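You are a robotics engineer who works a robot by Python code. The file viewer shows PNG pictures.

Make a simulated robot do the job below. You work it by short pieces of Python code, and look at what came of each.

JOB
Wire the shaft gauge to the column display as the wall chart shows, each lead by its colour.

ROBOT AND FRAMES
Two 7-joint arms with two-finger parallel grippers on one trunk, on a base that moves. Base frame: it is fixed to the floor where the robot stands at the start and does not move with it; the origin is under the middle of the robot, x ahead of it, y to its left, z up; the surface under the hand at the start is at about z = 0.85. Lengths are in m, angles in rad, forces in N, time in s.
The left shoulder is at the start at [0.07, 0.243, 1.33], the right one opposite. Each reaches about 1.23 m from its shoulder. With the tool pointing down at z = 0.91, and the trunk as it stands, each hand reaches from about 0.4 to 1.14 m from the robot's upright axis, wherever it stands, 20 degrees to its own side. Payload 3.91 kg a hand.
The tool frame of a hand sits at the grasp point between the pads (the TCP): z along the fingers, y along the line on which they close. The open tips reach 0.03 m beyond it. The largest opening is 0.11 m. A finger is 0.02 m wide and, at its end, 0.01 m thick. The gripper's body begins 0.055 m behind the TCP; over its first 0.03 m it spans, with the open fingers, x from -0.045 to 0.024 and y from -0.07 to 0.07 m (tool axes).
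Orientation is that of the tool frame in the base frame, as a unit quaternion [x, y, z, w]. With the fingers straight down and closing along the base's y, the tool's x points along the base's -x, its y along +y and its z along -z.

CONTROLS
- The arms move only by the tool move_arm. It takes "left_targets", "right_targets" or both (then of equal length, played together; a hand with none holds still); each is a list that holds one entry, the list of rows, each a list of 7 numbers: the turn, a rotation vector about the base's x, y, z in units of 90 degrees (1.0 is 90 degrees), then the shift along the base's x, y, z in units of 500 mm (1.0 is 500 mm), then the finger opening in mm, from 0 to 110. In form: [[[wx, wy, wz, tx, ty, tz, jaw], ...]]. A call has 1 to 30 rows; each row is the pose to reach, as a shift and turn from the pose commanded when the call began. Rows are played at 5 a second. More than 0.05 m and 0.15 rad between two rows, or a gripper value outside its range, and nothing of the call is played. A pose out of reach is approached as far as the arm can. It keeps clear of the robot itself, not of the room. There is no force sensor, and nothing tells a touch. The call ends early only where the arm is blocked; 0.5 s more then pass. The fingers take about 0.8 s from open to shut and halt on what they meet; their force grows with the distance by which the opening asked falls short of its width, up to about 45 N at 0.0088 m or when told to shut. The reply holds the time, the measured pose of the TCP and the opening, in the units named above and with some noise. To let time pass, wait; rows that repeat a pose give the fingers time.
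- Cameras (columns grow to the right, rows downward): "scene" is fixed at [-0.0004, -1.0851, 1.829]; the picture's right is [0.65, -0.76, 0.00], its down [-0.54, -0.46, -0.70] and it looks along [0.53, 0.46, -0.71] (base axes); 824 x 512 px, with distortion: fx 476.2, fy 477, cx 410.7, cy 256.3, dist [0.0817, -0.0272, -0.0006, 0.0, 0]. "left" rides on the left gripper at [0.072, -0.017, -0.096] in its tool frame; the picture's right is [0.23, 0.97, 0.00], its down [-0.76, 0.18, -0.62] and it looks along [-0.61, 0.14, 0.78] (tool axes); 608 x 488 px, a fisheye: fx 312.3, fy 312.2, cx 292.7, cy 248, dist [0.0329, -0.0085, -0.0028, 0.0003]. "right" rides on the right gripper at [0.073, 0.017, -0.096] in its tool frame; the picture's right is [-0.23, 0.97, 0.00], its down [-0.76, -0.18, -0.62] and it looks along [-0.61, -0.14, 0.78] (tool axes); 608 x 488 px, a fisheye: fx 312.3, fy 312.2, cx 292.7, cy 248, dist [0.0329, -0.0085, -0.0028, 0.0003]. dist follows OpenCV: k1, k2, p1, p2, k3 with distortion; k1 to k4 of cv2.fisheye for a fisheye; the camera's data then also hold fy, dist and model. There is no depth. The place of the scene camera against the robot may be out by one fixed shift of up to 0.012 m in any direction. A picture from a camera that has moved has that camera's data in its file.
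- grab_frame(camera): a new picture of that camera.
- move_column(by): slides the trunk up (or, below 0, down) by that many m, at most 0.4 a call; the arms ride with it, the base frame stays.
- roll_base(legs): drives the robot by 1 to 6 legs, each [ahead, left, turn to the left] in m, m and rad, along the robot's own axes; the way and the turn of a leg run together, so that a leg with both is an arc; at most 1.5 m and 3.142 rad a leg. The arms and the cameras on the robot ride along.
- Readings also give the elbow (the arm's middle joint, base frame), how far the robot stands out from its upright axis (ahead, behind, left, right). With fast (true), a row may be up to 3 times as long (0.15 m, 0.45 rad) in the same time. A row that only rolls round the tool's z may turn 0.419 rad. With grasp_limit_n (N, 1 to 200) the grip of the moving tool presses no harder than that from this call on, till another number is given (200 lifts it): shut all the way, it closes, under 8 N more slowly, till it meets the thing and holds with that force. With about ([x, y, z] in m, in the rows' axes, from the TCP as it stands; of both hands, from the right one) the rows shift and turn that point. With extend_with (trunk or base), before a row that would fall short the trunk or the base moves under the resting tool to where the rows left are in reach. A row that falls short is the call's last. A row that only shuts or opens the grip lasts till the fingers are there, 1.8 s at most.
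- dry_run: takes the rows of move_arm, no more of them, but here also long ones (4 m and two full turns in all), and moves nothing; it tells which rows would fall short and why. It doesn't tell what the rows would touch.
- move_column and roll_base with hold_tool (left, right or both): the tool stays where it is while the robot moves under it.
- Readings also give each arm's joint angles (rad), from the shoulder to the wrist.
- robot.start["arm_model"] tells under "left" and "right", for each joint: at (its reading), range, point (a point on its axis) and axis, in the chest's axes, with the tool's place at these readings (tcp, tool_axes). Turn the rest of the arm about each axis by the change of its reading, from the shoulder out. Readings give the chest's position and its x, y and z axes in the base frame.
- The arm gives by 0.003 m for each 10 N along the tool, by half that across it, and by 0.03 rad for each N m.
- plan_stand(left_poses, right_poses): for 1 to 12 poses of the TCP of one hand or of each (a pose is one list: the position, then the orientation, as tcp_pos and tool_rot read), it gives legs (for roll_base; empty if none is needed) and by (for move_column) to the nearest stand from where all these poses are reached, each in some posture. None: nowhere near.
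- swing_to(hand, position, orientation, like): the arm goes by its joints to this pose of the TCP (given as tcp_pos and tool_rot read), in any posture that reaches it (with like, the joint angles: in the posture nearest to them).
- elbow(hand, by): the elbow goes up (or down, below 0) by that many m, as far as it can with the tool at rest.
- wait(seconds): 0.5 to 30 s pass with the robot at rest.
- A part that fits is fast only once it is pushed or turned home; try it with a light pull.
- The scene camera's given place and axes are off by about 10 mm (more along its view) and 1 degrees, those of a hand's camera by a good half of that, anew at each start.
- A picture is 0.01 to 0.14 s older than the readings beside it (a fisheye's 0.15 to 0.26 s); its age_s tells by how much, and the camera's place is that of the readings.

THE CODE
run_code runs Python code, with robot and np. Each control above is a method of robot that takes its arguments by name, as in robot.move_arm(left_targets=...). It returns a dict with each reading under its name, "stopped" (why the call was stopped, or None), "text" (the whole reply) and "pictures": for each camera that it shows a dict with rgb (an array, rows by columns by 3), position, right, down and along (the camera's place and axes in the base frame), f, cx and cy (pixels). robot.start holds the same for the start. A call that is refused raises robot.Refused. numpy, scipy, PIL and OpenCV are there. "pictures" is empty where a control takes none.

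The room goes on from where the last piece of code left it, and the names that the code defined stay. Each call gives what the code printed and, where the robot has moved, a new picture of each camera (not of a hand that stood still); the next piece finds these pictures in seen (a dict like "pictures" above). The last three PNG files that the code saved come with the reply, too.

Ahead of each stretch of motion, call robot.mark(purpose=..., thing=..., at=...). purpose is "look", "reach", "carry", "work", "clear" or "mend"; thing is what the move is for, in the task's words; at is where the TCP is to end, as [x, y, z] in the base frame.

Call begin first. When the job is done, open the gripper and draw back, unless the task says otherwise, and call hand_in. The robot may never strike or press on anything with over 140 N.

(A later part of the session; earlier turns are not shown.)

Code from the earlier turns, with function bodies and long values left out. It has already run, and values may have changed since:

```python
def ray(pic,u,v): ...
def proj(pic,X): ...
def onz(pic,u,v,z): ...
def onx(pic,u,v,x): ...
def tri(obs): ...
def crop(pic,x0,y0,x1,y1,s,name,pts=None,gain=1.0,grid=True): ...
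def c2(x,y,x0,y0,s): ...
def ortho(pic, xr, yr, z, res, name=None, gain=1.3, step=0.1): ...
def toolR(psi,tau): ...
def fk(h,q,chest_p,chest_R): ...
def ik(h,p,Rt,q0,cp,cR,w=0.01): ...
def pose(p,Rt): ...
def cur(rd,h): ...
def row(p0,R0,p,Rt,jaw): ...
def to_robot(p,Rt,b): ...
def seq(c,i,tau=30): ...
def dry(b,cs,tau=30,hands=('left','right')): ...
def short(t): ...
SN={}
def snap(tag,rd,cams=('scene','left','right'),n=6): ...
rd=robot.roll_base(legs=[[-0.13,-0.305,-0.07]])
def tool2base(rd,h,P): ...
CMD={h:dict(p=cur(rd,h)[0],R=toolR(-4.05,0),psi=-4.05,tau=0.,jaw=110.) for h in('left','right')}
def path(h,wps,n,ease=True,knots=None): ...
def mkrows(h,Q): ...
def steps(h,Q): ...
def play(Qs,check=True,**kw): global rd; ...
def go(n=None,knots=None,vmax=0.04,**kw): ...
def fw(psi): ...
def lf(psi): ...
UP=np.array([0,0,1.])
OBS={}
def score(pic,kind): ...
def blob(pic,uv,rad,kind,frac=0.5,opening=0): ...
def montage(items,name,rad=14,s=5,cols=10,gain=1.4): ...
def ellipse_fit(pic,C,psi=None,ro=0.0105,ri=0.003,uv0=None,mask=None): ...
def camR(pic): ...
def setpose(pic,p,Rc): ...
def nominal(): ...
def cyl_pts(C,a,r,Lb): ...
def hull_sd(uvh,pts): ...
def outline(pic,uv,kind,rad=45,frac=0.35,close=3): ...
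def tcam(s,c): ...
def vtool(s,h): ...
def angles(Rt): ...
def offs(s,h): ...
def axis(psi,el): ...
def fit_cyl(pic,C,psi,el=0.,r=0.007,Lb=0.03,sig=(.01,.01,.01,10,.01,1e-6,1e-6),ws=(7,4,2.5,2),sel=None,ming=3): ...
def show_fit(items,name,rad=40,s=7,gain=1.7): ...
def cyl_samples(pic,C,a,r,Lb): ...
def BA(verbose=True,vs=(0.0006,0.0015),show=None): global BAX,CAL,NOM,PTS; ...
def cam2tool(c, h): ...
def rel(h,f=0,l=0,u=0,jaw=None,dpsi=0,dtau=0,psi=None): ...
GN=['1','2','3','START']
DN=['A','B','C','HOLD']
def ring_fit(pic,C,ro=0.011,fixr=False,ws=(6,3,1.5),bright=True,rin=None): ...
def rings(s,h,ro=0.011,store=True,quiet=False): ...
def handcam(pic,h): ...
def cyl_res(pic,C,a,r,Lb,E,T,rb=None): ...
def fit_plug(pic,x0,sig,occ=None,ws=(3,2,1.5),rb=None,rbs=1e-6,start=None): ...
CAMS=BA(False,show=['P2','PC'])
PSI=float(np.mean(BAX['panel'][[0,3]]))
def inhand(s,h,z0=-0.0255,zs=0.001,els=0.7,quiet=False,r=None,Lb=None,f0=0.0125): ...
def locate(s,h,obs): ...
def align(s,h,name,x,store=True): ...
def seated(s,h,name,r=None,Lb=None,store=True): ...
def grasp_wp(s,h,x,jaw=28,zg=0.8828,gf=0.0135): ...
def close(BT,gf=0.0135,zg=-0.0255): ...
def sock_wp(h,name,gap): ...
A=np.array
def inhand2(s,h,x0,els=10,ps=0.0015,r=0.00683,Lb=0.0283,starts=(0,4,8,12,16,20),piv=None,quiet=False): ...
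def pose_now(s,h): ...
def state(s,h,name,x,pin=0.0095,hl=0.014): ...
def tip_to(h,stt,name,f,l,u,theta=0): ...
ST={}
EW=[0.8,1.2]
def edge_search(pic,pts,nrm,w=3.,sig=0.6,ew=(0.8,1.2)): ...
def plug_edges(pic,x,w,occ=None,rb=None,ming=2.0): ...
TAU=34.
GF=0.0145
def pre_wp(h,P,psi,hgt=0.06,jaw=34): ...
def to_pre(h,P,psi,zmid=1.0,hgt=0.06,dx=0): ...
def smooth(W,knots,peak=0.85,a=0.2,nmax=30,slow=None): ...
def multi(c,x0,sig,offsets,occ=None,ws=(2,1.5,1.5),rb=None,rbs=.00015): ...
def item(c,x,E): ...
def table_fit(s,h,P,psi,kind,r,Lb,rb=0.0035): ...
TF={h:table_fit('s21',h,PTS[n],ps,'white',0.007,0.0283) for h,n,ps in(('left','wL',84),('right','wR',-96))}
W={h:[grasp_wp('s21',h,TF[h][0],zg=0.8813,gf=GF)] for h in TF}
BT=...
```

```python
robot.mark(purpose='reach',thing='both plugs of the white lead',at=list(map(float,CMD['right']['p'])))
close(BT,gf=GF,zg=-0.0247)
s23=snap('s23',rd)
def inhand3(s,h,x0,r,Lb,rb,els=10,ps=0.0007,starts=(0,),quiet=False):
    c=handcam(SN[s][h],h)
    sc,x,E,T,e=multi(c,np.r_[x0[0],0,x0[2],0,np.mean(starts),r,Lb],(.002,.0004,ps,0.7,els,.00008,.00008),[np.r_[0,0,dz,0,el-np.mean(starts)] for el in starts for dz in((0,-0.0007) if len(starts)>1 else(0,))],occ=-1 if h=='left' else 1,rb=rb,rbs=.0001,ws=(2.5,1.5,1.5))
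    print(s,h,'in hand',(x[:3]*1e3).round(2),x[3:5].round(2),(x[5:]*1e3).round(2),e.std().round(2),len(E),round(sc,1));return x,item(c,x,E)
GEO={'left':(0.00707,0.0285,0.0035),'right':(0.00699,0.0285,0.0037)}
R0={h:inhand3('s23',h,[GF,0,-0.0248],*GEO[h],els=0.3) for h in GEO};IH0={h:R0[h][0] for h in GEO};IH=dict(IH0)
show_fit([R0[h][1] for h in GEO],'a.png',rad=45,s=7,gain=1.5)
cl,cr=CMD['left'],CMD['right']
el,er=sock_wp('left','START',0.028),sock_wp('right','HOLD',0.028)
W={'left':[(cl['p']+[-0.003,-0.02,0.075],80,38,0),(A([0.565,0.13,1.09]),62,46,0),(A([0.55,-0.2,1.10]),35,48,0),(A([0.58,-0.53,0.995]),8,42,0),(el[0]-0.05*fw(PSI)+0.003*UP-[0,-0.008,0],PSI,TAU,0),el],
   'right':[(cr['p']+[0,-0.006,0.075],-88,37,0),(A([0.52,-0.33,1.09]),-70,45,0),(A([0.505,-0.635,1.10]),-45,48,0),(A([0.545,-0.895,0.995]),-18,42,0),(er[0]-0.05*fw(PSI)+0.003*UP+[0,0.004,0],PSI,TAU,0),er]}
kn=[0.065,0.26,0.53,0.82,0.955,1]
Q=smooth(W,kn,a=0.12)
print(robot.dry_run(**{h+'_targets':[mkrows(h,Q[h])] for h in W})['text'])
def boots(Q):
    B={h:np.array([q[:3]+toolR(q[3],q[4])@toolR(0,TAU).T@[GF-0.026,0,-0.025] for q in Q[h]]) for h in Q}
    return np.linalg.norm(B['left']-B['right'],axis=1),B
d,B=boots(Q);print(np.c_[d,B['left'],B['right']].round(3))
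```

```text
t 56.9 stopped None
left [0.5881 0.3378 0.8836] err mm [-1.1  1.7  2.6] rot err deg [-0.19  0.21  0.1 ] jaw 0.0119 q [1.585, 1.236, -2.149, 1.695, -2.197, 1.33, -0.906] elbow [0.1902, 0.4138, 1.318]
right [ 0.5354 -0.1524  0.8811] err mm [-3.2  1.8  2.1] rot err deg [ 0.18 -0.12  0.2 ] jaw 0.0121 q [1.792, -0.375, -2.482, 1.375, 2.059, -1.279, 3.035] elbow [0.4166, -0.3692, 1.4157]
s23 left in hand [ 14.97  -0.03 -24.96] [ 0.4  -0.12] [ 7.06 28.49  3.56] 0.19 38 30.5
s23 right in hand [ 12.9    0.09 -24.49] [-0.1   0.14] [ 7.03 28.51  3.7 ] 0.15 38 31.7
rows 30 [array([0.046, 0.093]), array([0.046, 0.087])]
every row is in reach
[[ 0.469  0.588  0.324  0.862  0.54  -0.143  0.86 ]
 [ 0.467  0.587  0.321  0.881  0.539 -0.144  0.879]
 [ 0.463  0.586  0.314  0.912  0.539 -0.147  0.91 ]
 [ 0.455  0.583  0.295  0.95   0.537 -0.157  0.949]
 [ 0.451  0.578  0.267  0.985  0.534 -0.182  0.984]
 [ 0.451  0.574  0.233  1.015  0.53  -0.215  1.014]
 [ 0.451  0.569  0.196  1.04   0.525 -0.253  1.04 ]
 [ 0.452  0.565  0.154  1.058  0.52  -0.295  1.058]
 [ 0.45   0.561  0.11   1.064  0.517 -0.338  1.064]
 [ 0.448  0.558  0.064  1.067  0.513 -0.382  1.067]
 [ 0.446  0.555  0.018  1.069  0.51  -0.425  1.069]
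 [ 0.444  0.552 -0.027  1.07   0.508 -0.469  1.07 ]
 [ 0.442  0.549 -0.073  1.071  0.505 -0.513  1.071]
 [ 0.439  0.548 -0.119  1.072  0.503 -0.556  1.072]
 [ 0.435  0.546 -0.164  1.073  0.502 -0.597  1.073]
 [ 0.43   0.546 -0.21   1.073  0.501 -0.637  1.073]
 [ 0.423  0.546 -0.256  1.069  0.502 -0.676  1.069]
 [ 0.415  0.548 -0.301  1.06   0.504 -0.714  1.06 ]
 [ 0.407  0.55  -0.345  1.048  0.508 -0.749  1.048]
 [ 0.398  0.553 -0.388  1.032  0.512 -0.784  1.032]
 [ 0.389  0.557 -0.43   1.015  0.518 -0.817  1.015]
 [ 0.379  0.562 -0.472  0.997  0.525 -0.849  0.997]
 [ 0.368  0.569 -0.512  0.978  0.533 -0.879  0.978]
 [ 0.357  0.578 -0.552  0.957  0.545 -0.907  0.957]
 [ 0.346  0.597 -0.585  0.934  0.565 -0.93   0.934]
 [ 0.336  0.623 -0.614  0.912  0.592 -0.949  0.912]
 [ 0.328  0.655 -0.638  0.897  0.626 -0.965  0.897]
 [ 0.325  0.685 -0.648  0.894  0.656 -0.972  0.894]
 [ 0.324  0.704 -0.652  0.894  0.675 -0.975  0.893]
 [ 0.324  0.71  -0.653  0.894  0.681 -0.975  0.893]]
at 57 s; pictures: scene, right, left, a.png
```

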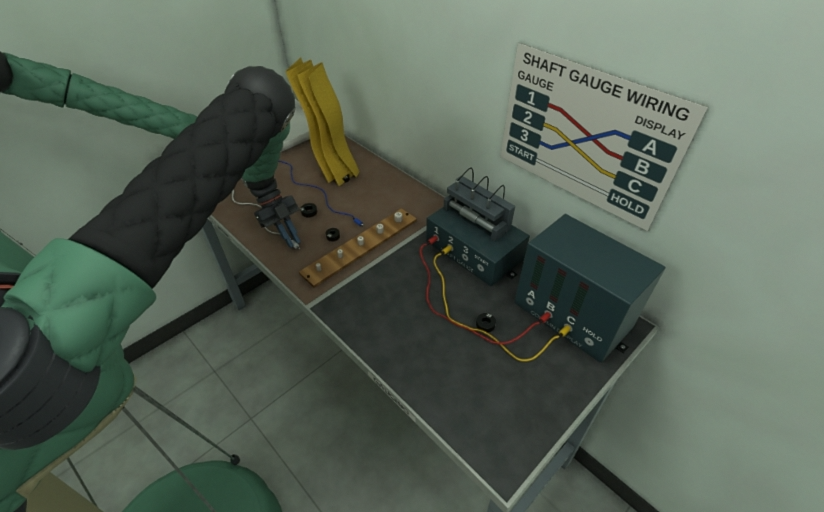

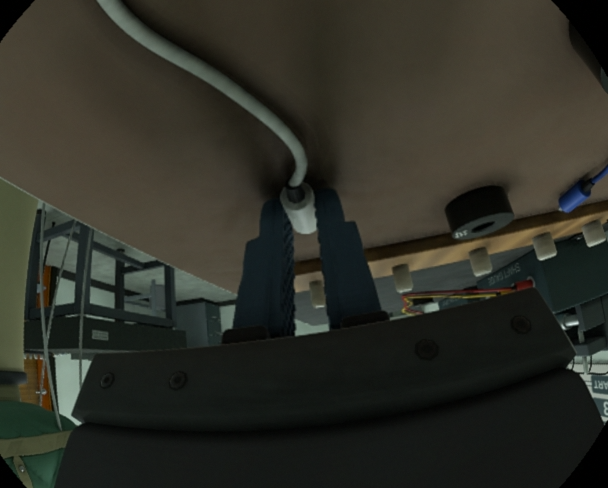

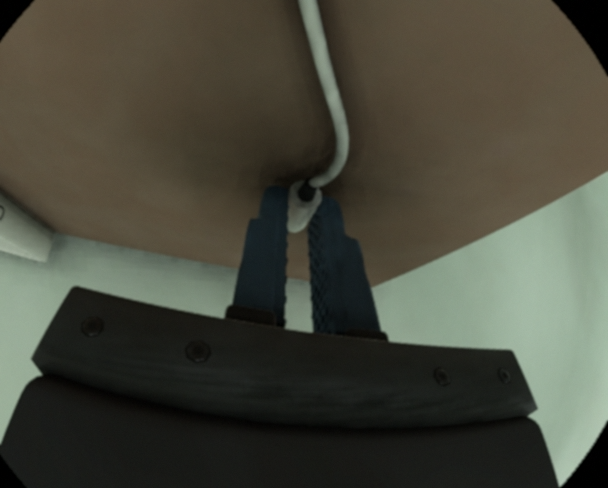

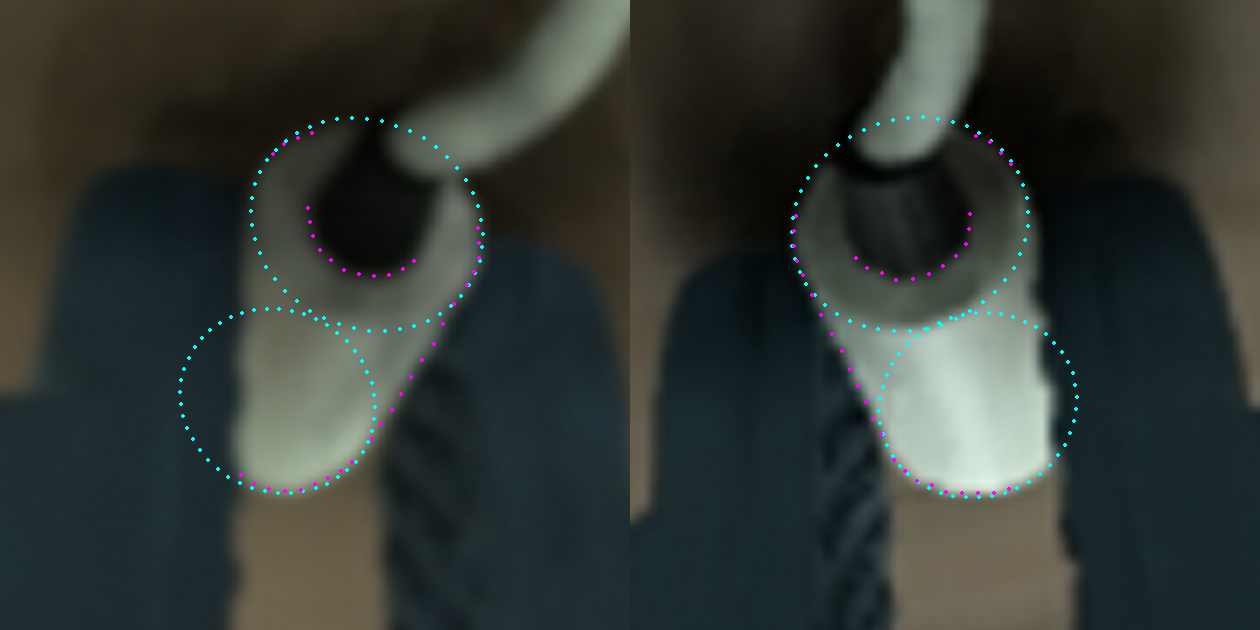

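```python
robot.mark(purpose='carry',thing='white lead to gauge socket START and display socket HOLD',at=list(map(float,er[0])))
if play(Q):
    s24=snap('s24',rd);it=[]
    for h,n in(('left','START'),('right','HOLD')):
        x,i=inhand3('s24',h,IH0[h],*GEO[h],starts=(-3,0,3,6,9,12,15,18,21));it.append(i);IH[h]=x;ST[h]=state('s24',h,n,x,pin=0.014)
    show_fit(it,'a.png',rad=45,s=7,gain=1.6)
```

```text
t 64.0 stopped None
left [ 0.722  -0.6499  0.9206] err mm [0.2 4.2 2. ] rot err deg [ 0.16  0.1  -0.03] jaw 0.0119 q [1.464, -0.075, -1.92, 1.206, -2.197, 1.108, -1.604] elbow [0.4721, -0.1816, 1.261]
right [ 0.6911 -0.9745  0.9192] err mm [-1.7  1.8  1.4] rot err deg [-0.06  0.25 -0.09] jaw 0.0121 q [1.613, 1.126, -2.101, 1.501, 1.208, -0.559, 0.681] elbow [0.1406, -1.0461, 1.3255]
s24 left in hand [ 15.41  -0.04 -25.21] [ 0.18 -0.06] [ 7.04 28.5   3.51] 0.11 37 34.0
left START face [-27.87   0.89   0.17] tip [-13.87   0.93   0.15] yaw,pitch [ 0.15 -0.1 ] body f -50.7
s24 right in hand [ 13.11   0.09 -24.74] [0.1  0.85] [ 6.96 28.5   3.7 ] 0.14 38 32.8
right HOLD face [-28.69  -0.42   0.16] tip [-14.69  -0.4    0.27] yaw,pitch [0.09 0.47] body f -48.6
at 64 s; pictures: scene, right, left, a.png
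```

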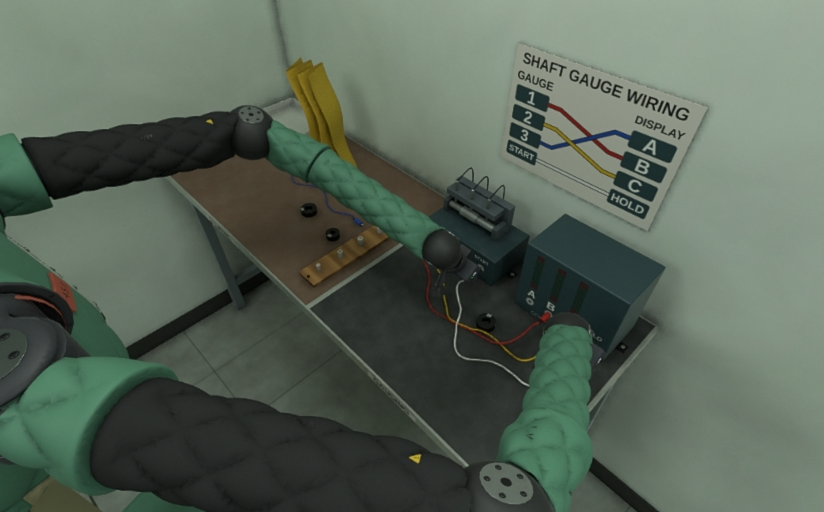

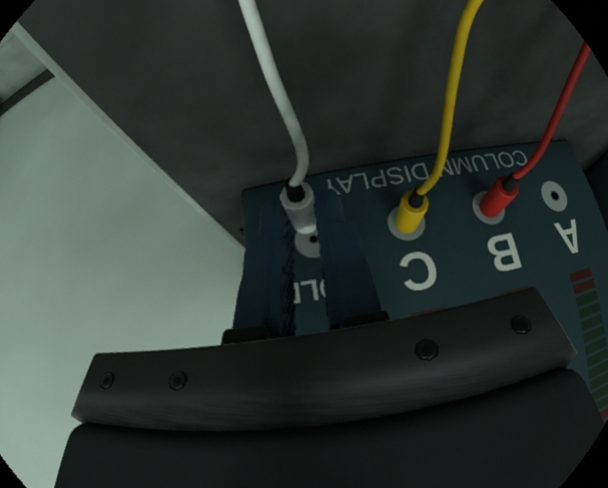

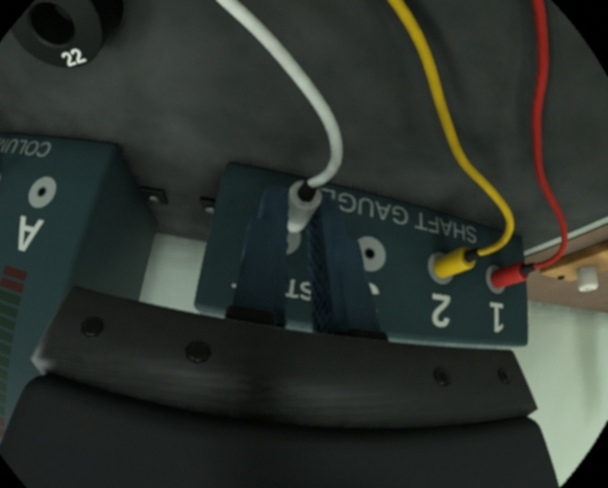

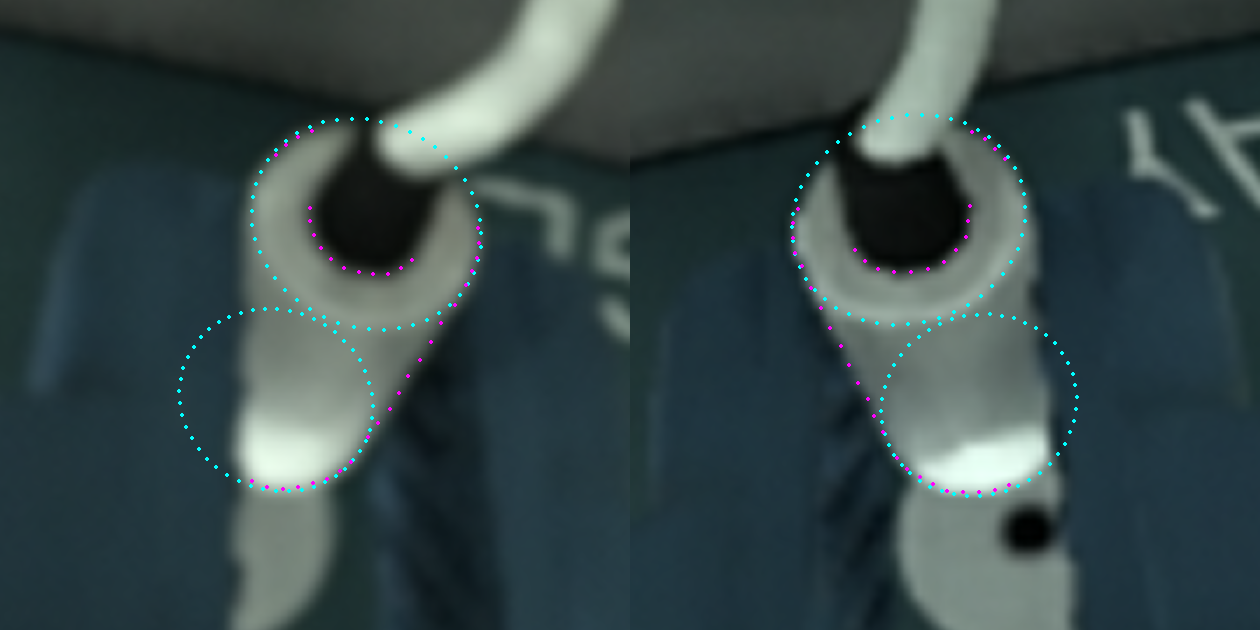

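```python
def rings(s,h,ro=0.011,store=False,quiet=False,c=None):
    c=c or tcam(s,h);out={};ro=0.0112 if h=='left' else 0.01106
    ns=[n for n in GN+DN if (lambda uv:18<uv[0]<590 and 100<uv[1]<300)(proj(c,PTS[n])[0]) and ((n in GN)==(h=='left') or n=='A')]
    fs={n:ring_fit(c,PTS[n],ro,True) for n in ns}
    good=[f for f in fs.values() if f and f['n']>=25]
    d=np.median([f['x'][:2] for f in good],0)
    fs={n:ring_fit(c,PTS[n]+1e-3*(d[0]*lf(PSI)+d[1]*UP),ro,True,ws=(2.5,1.5)) for n in ns}
    for n,f in fs.items():
        if f and f['n']>=12:
            sg=0.15 if f['n']>=50 else(0.25 if f['n']>=27 else 0.5);out[n]=(*f['uv'],sg)
            if store:OBS[(s,h,n)]=out[n]
    return out,fs
def pose_now(s,h,verbose=True):
    obs,fs=rings(s,h);c,d,mx=locate(s,h,obs)
    if verbose:print('   rings',{n:(fs[n]['n'],(proj(c,PTS[n])[0]-obs[n][:2]).round(2).tolist()) for n in obs},(d[:3]*1e3).round(1))
    p,Rt=cam2tool(c,h);return p,Rt@toolR(0,TAU).T,c
for h,n,nm in(('left','START','a.png'),('right','HOLD','b.png')):
    ST[h]=state('s24',h,n,IH[h],pin=0.014)
    obs,fs=rings('s24',h);c=pose_now('s24',h,False)[2]
    crop(s24[h],*((20,160,540,310) if h=='left' else(260,160,590,280)),3 if h=='left' else 4,nm,gain=1.6,pts=np.vstack([f['E'][::3] for f in fs.values() if f]+[proj(c,PTS[n])]))
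f=ring_fit(c,PTS['HOLD'],0.002,ws=(2.5,1.5),bright=False);print(f and f['x'])
```

```text
rings {'1': (36, [-0.02, -0.09]), '2': (43, [-0.03, -0.01]), '3': (41, [-0.02, 0.05]), 'START': (14, [0.1, -0.1]), 'A': (60, [0.0, 0.01])} [ 0.8 -0.7 -0.8]
left START face [-27.64   1.01   0.1 ] tip [-13.64   1.04   0.08] yaw,pitch [ 0.15 -0.1 ] body f -50.4
   rings {'A': (60, [0.03, -0.03]), 'B': (43, [-0.05, 0.02]), 'C': (46, [-0.11, 0.0]), 'HOLD': (23, [0.26, 0.08])} [-0.5 -0.9 -1.4]
right HOLD face [-28.55  -0.36   0.13] tip [-14.55  -0.33   0.25] yaw,pitch [0.11 0.47] body f -48.5
[-0.3048 -0.1816  2.0636]
at 64 s; pictures: a.png, b.png
```

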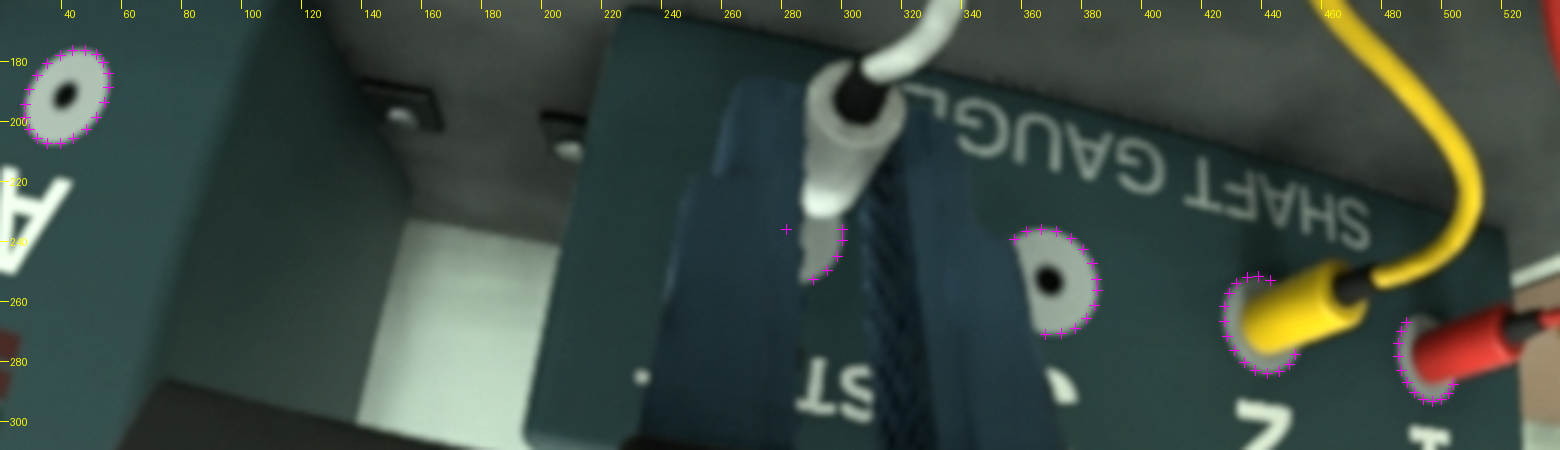

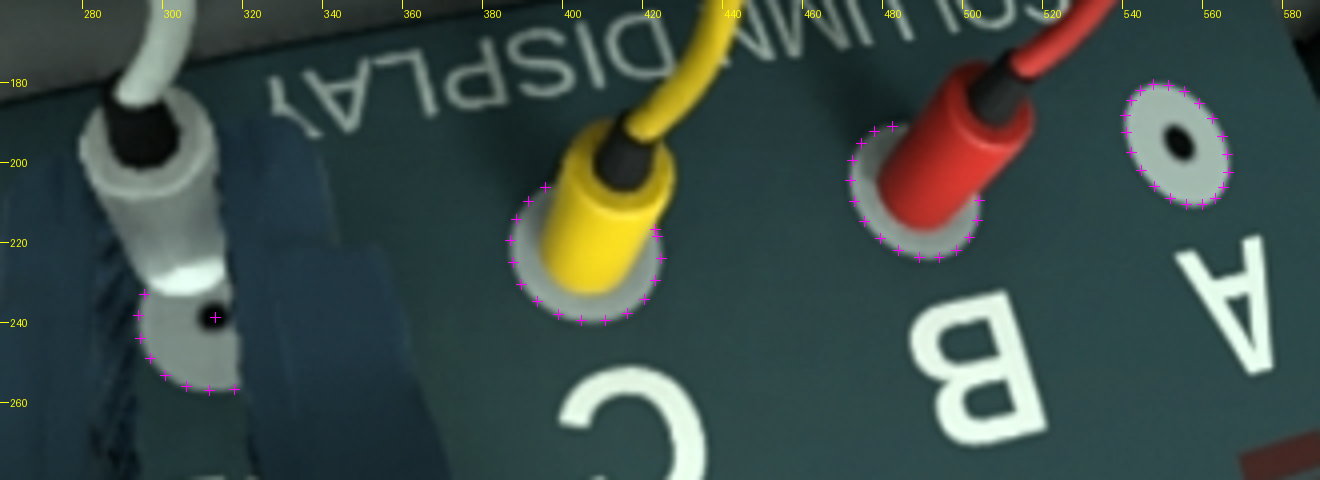

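```python
W={h:[tip_to(h,ST[h],n,-0.0025,0,0.0003)] for h,n in(('left','START'),('right','HOLD'))}
robot.mark(purpose='carry',thing='white plugs onto the axes of START and HOLD',at=list(map(float,W['right'][0][0])))
go(n=3,**W)
s25=snap('s25',rd);it=[]
for h,n in(('left','START'),('right','HOLD')):
    x,i=inhand3('s25',h,IH0[h],*GEO[h],starts=(0,2),els=1.5);it.append(i);ST[h]=state('s25',h,n,x,pin=0.014);state('s25',h,n,IH[h],pin=0.014)
show_fit(it,'a.png',rad=45,s=7,gain=1.6)
```

```text
rows 3
t 65.0 stopped None
left [ 0.7331 -0.6514  0.9191] err mm [0.3 4.8 0.3] rot err deg [ 0.16  0.1  -0.03] jaw 0.0119 q [1.461, -0.086, -1.918, 1.166, -2.187, 1.094, -1.632] elbow [0.4693, -0.1878, 1.2565]
right [ 0.7042 -0.9759  0.9183] err mm [-0.7  1.3  0.5] rot err deg [-0.06  0.25 -0.09] jaw 0.0121 q [1.604, 1.105, -2.094, 1.468, 1.236, -0.555, 0.658] elbow [0.1496, -1.0397, 1.3225]
s25 left in hand [ 15.48  -0.08 -25.23] [-0.07  0.02] [ 7.04 28.5   3.51] 0.13 37 32.6
   rings {'1': (42, [-0.05, -0.05]), '2': (43, [0.03, -0.03]), '3': (60, [-0.03, 0.04]), 'START': (17, [0.41, -0.19]), 'A': (60, [-0.02, -0.01])} [-0.2 -0.2 -0.4]
left START face [-14.95  -0.16  -1.08] tip [-0.95 -0.18 -1.08] yaw,pitch [-0.08 -0.  ] body f -37.8
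   rings {'1': (42, [-0.05, -0.05]), '2': (43, [0.03, -0.03]), '3': (60, [-0.03, 0.04]), 'START': (17, [0.41, -0.19]), 'A': (60, [-0.02, -0.01])} [-0.2 -0.2 -0.4]
left START face [-15.02  -0.06  -1.08] tip [-1.02 -0.02 -1.1 ] yaw,pitch [ 0.17 -0.09] body f -37.8
s25 right in hand [ 13.12   0.12 -24.7 ] [0.27 0.93] [ 6.97 28.5   3.69] 0.17 37 30.1
   rings {'A': (60, [0.06, -0.05]), 'B': (43, [-0.09, 0.04]), 'C': (45, [-0.09, 0.05]), 'HOLD': (15, [0.13, 0.0])} [-1.3 -0.8 -0.6]
right HOLD face [-17.12   0.04  -0.18] tip [-3.12  0.08 -0.02] yaw,pitch [0.18 0.68] body f -37.3
   rings {'A': (60, [0.06, -0.05]), 'B': (43, [-0.09, 0.04]), 'C': (45, [-0.09, 0.05]), 'HOLD': (15, [0.13, 0.0])} [-1.3 -0.8 -0.6]
right HOLD face [-17.13  -0.04  -0.24] tip [-3.13 -0.03 -0.09] yaw,pitch [0.02 0.6 ] body f -37.3
at 65 s; pictures: scene, right, left, a.png
```

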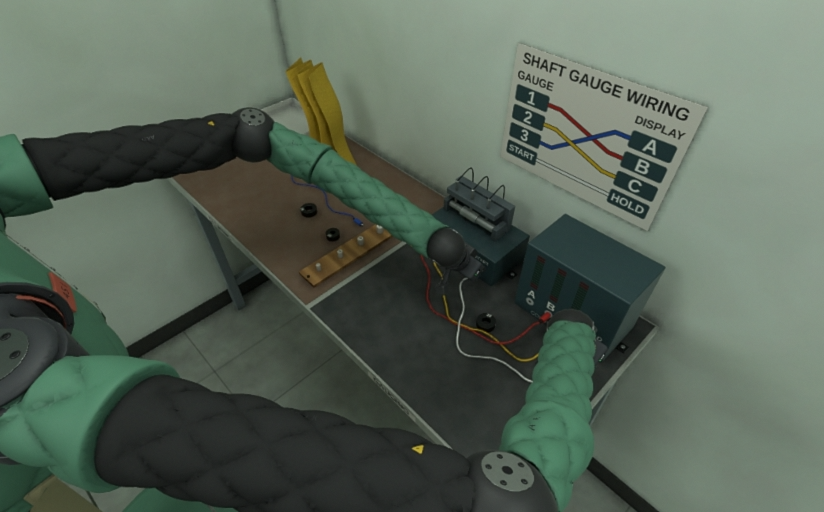

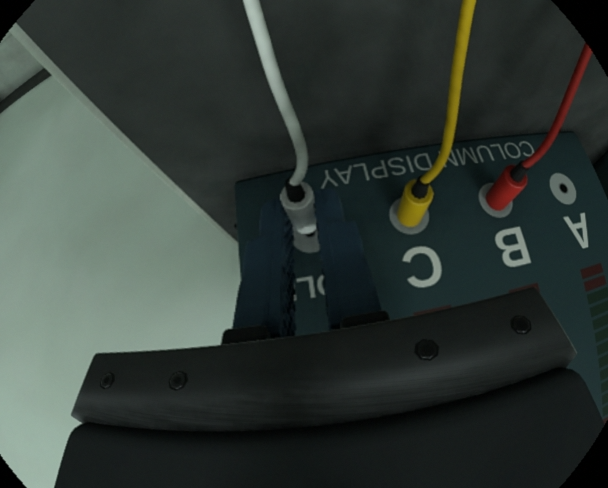

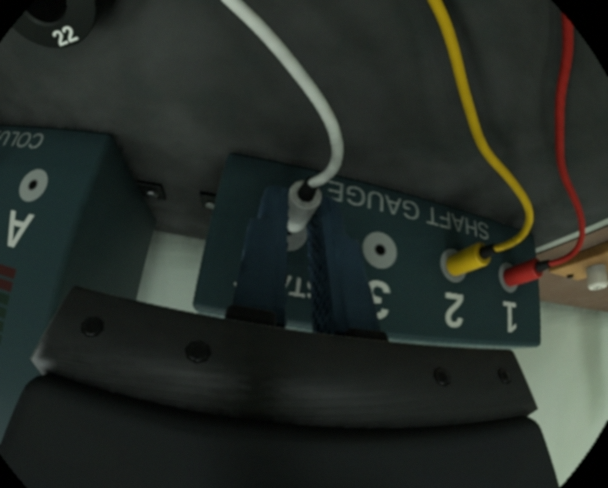

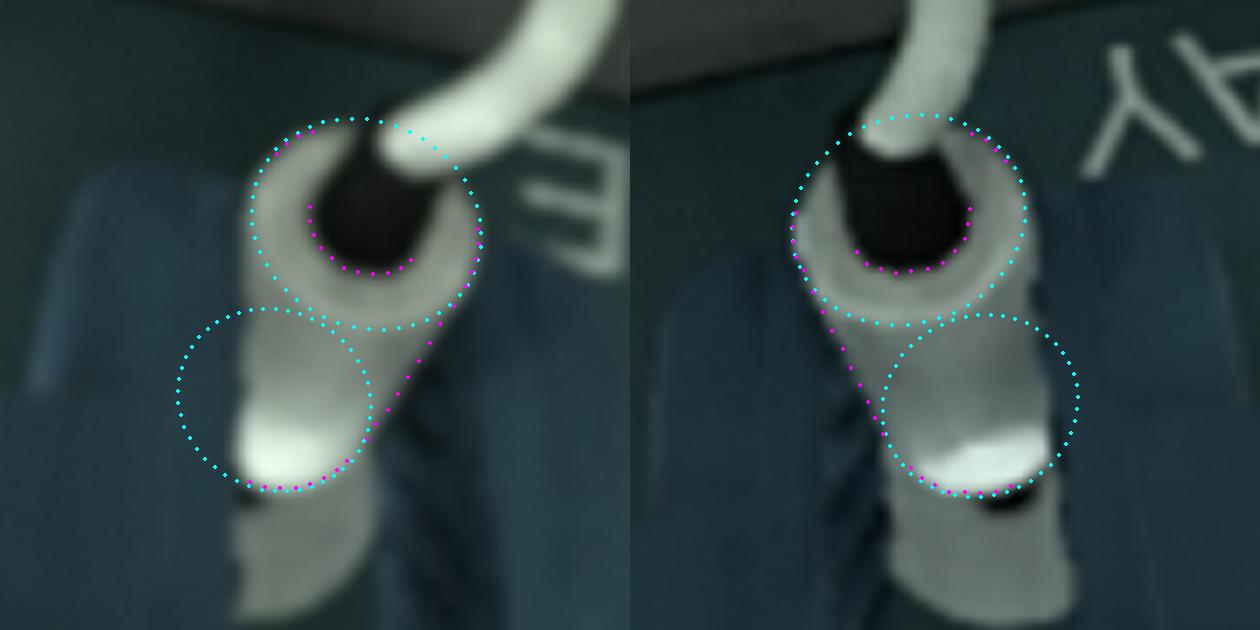

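```python
Q={}
for h,ds in(('left',(-0.001,-0.0007,0.001,0.003,0.0055,0.008)),('right',(-0.002,-0.0007,0.001,0.003,0.0055,0.008))):
    t=ST[h]['tip']
    Q[h]=np.array([rel(h,d-t[0],-t[1],0.0003-t[2],psi=PSI) for d in ds])
robot.mark(purpose='work',thing='white plugs into START and HOLD',at=list(map(float,Q['right'][-1][:3])))
play(Q)
s26=snap('s26',rd);it=[];print(rd['chest position'])
for h,n in(('left','START'),('right','HOLD')):
    x,i=inhand3('s26',h,IH0[h],*GEO[h],starts=(-3,0,3),els=3);it.append(i);ST[h]=state('s26',h,n,x,pin=0.014)
show_fit(it,'a.png',rad=45,s=7,gain=1.6)
```

```text
t 66.6 stopped None
left [ 0.741  -0.6533  0.9212] err mm [-0.7  3.6  1. ] rot err deg [0.39 0.23 0.41] jaw 0.0119 q [1.459, -0.096, -1.915, 1.134, -2.173, 1.093, -1.651] elbow [0.4705, -0.1922, 1.2558]
right [ 0.7128 -0.9767  0.9189] err mm [-3.1  1.6  0.8] rot err deg [-0.12  0.48 -0.24] jaw 0.0121 q [1.599, 1.086, -2.087, 1.438, 1.262, -0.557, 0.637] elbow [0.1605, -1.0341, 1.3217]
[-0.1274, -0.3172, 1.3301]
s26 left in hand [ 15.28   0.01 -25.25] [ 0.42 -0.59] [ 7.04 28.5   3.51] 0.28 36 29.4
   rings {'1': (43, [0.04, 0.12]), '2': (42, [0.16, -0.03]), '3': (60, [-0.06, -0.04])} [-2.2 -1.2 -0.9]
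left START face [-8.93  0.17  0.29] tip [5.07 0.39 0.08] yaw,pitch [ 0.9  -0.85] body f -31.2
s26 right in hand [ 13.16   0.08 -24.75] [0.18 0.89] [ 6.96 28.5   3.68] 0.13 37 32.4
   rings {'A': (60, [0.04, -0.03]), 'B': (40, [-0.05, 0.03]), 'C': (45, [-0.04, 0.05])} [-1.  -0.5  0.2]
right HOLD face [-7.38  0.11  0.43] tip [6.62 0.12 0.52] yaw,pitch [0.05 0.38] body f -27.1
at 67 s; pictures: scene, right, left, a.png
```

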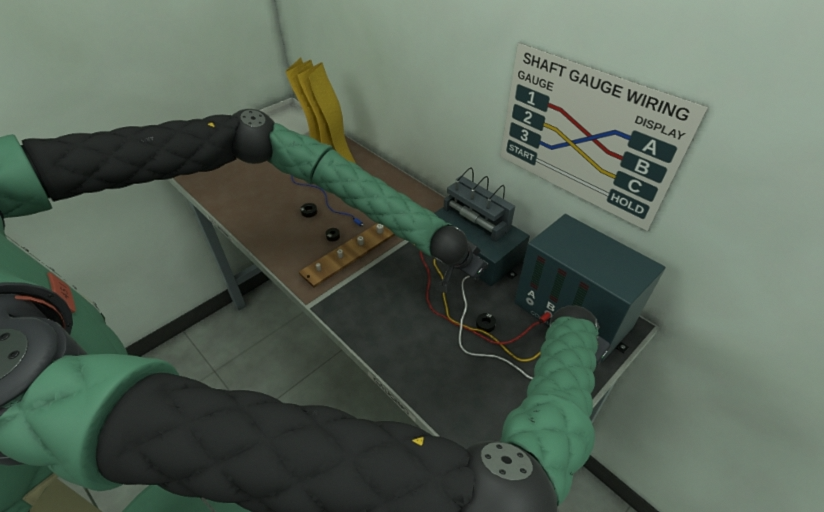

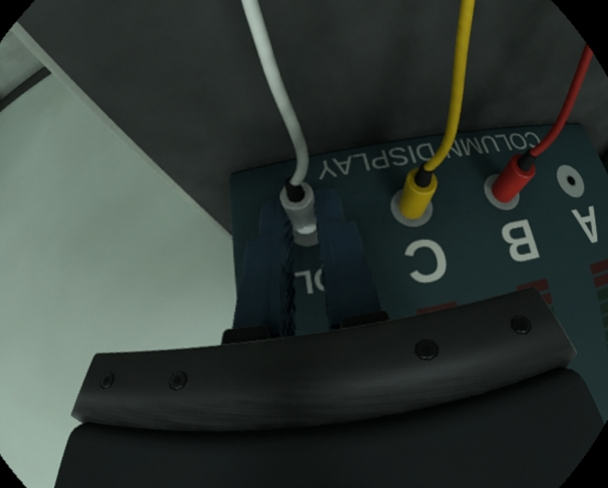

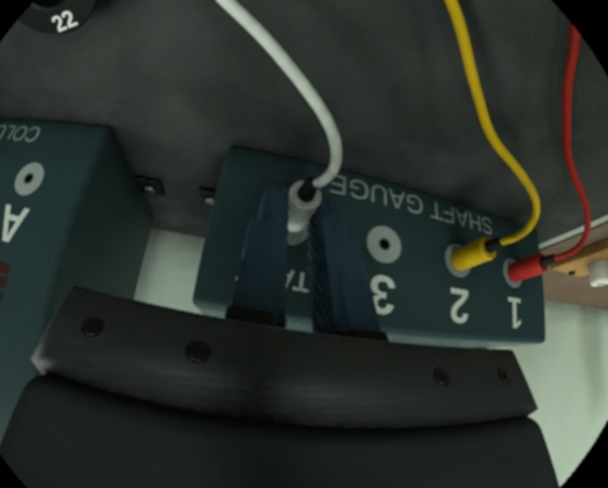

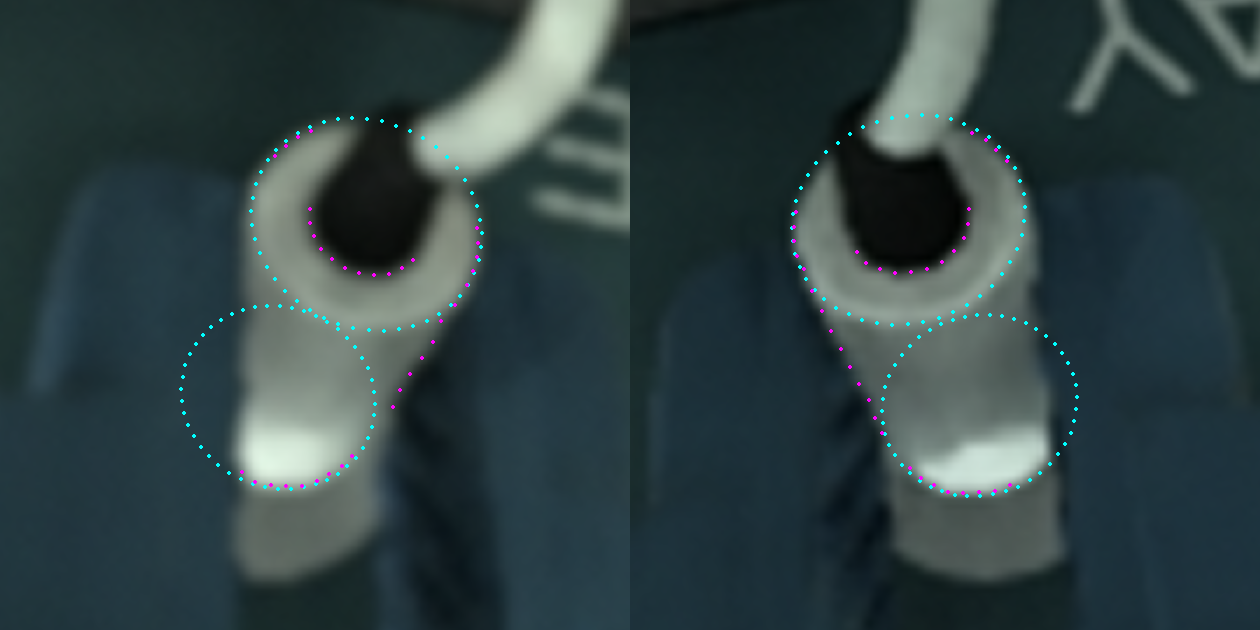

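```python
ks=(0.2,0.42,0.64,0.84,1)
Q={h:np.array([rel(h,d*k,0,-0.0008*k,psi=PSI) for k in ks]) for h,d in(('left',0.0135),('right',0.013))}
robot.mark(purpose='work',thing='press the white plugs home in START and HOLD',at=list(map(float,Q['right'][-1][:3])))
play(Q)
s27=snap('s27',rd);it=[];print(rd['chest position'])
def rings(s,h,ro=0.011,store=False,quiet=False,c=None):
    c=c or tcam(s,h);out={};ro=0.0112 if h=='left' else 0.01106
    ns=[n for n in GN+DN if (lambda uv:12<uv[0]<594 and 100<uv[1]<300)(proj(c,PTS[n])[0]) and ((n in GN)==(h=='left') or n in('A','START'))]
    fs={n:ring_fit(c,PTS[n],ro,True) for n in ns}
    good=[f for f in fs.values() if f and f['n']>=25]
    d=np.median([f['x'][:2] for f in good],0)
    fs={n:ring_fit(c,PTS[n]+1e-3*(d[0]*lf(PSI)+d[1]*UP),ro,True,ws=(4,2,1.5)) for n in ns}
    for n,f in fs.items():
        if f and f['n']>=12:
            sg=0.15 if f['n']>=50 else(0.25 if f['n']>=27 else 0.5);out[n]=(*f['uv'],sg)
            if store:OBS[(s,h,n)]=out[n]
    return out,fs
for h,n in(('left','START'),('right','HOLD')):
    x,i=inhand3('s27',h,IH0[h],*GEO[h],starts=(-3,0,3),els=3);it.append(i);ST[h]=state('s27',h,n,x,pin=0.014)
show_fit(it,'a.png',rad=45,s=7,gain=1.6)
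```

```text
t 67.7 stopped None
left [ 0.7477 -0.6544  0.9209] err mm [-7.4  3.8  1.5] rot err deg [0.75 0.83 0.51] jaw 0.0119 q [1.45, -0.11, -1.911, 1.087, -2.149, 1.084, -1.691] elbow [0.4686, -0.2051, 1.2563]
right [ 0.7194 -0.9762  0.9201] err mm [-9.5  3.4  2.8] rot err deg [-0.09  1.2  -0.23] jaw 0.0121 q [1.588, 1.065, -2.079, 1.401, 1.312, -0.564, 0.59] elbow [0.1707, -1.0327, 1.3161]
[-0.1319, -0.3151, 1.33]
s27 left in hand [ 15.31  -0.04 -25.22] [ 0.22 -0.39] [ 7.04 28.5   3.5 ] 0.14 37 32.7
   rings {'1': (42, [-0.11, -0.1]), '2': (43, [0.01, -0.03]), '3': (60, [0.03, 0.04]), 'A': (60, [-0.02, -0.01])} [-0.5  0.  -0.3]
left START face [-0.82 -0.28  0.62] tip [13.17 -0.13  0.31] yaw,pitch [ 0.62 -1.25] body f -22.1
s27 right in hand [ 13.24   0.05 -24.83] [0.13 1.15] [ 6.95 28.5   3.67] 0.14 38 32.7
   rings {'A': (60, [0.02, -0.02]), 'B': (43, [-0.06, -0.01]), 'C': (45, [-0.02, 0.03])} [-0.6 -0.9 -1. ]
right HOLD face [-0.83 -0.07  0.49] tip [13.17 -0.06  0.46] yaw,pitch [ 0.04 -0.09] body f -19.4
at 68 s; pictures: scene, right, left, a.png
```

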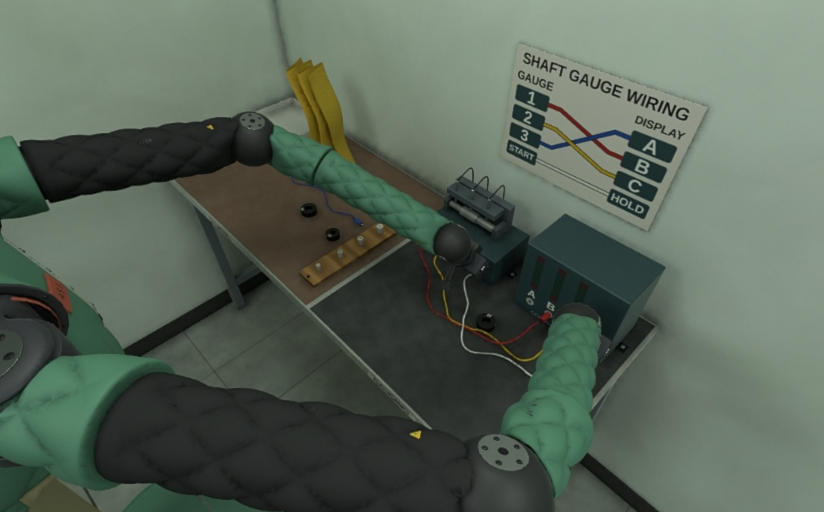

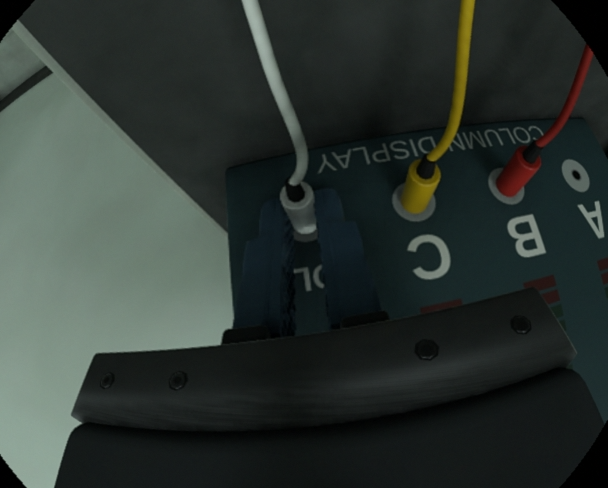

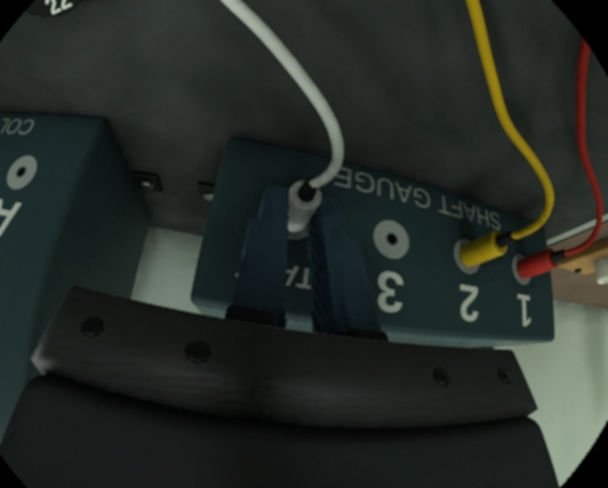

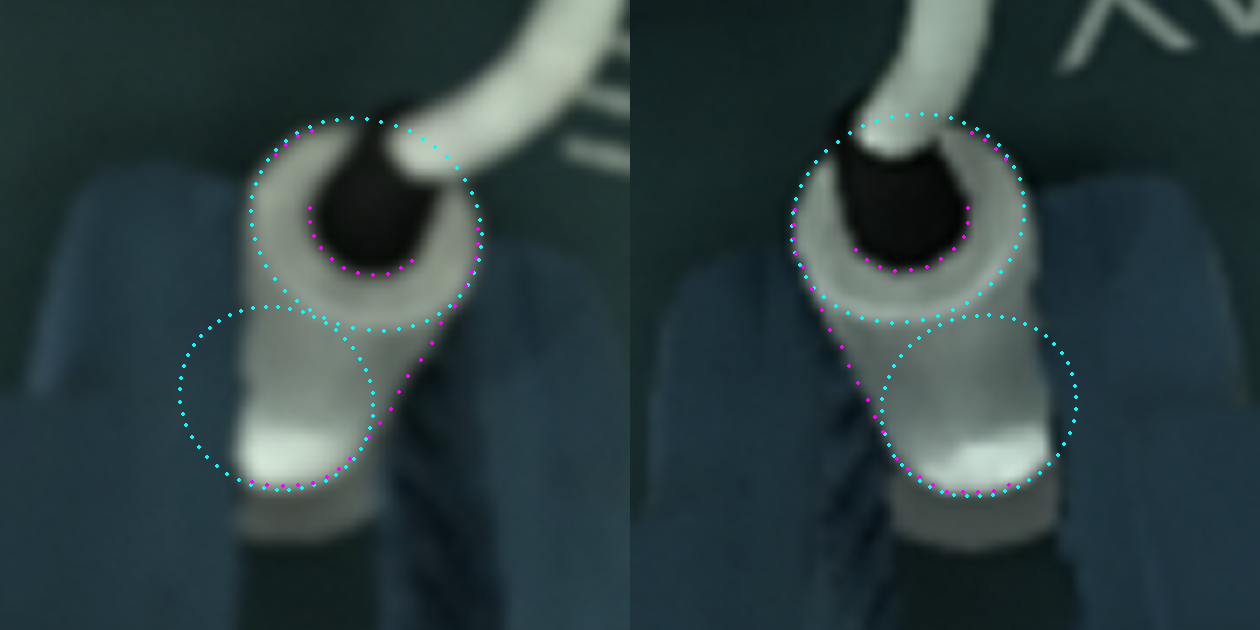

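```python
Q={h:np.array([rel(h,b*k,l*k,u*k,psi=PSI) for k in(0.4,0.82,1)]) for h,b,l,u in(('left',-0.0082,-0.0006,0.0006),('right',-0.0092,0.0005,0.0013))}
robot.mark(purpose='work',thing='light pull on the white plugs',at=list(map(float,Q['right'][-1][:3])))
play(Q)
s28=snap('s28',rd);print(rd['chest position'])
for h,n in(('left','START'),('right','HOLD')):
    x,i=inhand3('s28',h,IH0[h],*GEO[h],starts=(-3,0,3),els=3);ST[h]=state('s28',h,n,x,pin=0.014)
# geometry of the yellow obstacle near the blue lead
cS,cL0,cL1,cL2=tcam('s0','scene'),CAMS[('s0','left')],CAMS[('s1','left')],CAMS[('s2','left')]
for nm,ob in{'base front-left':[(cS,*c2(590,1097,230,0,6)),(cL0,*c2(440,404,180,0,3))],'base front-mid':[(cS,*c2(652,1116,230,0,6)),(cL0,*c2(376,403,180,0,3))],'base back-right':[(cS,*c2(758,1063,230,0,6)),(cL0,*c2(334,503,180,0,3))],
  'top 1':[(cS,*c2(477,462,230,0,6)),(cL0,*c2(622,825,180,0,3))]}.items():print(nm,tri(ob))
for z in(1.2,):
    print([onz(cS,*c2(*p,230,0,6),z).round(3) for p in((335,428),(405,452),(477,462),(425,345),(480,362),(555,378))])
crop(SN['s21']['scene'],270,40,400,240,6,'a.png',gain=1.4)
crop(SN['s1']['left'],400,180,608,400,5,'b.png',gain=1.2)
```

```text
t 68.5 stopped None
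left [ 0.7474 -0.6543  0.9204] err mm [0.5 3.7 0.4] rot err deg [0.56 0.   0.59] jaw 0.0119 q [1.456, -0.103, -1.915, 1.112, -2.169, 1.086, -1.665] elbow [0.4703, -0.1972, 1.2569]
right [ 0.7191 -0.976   0.9197] err mm [-0.7  2.2  1.1] rot err deg [-0.23  0.48 -0.27] jaw 0.0121 q [1.604, 1.073, -2.098, 1.424, 1.274, -0.553, 0.63] elbow [0.1678, -1.0309, 1.3195]
[-0.1268, -0.3167, 1.3291]
s28 left in hand [ 15.37  -0.04 -25.21] [ 0.13 -0.18] [ 7.04 28.5   3.51] 0.15 37 32.0
   rings {'1': (38, [0.0, -0.05]), '2': (43, [-0.02, 0.0]), '3': (60, [-0.0, 0.02]), 'A': (60, [-0.0, -0.02])} [-0.  -0.6 -0.6]
left START face [-0.73 -0.26  0.59] tip [13.27 -0.13  0.51] yaw,pitch [ 0.53 -0.3 ] body f -23.3
s28 right in hand [ 13.28   0.06 -24.84] [0.15 1.29] [ 6.95 28.5   3.67] 0.14 38 33.0
   rings {'A': (60, [0.03, -0.08]), 'B': (43, [-0.09, 0.06]), 'C': (45, [-0.01, 0.1])} [-0.8 -1.1 -0.5]
right HOLD face [-1.09 -0.11  0.5 ] tip [12.91 -0.13  0.69] yaw,pitch [-0.09  0.78] body f -21.0
base front-left (array([ 0.8045, -0.0206,  0.8516]), [0.0001, 0.0001])
base front-mid (array([ 0.8144, -0.0599,  0.8517]), [0.0003, 0.0003])
base back-right (array([ 0.8884, -0.0691,  0.8505]), [0.0003, 0.0003])
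top 1 (array([0.8371, 0.0262, 1.1893]), [0.0005, 0.0005])
[array([0.803, 0.087, 1.2  ]), array([0.808, 0.042, 1.2  ]), array([0.824, 0.008, 1.2  ]), array([0.892, 0.124, 1.2  ]), array([0.897, 0.089, 1.2  ]), array([0.909, 0.047, 1.2  ])]
at 69 s; pictures: scene, a.png, b.png
```

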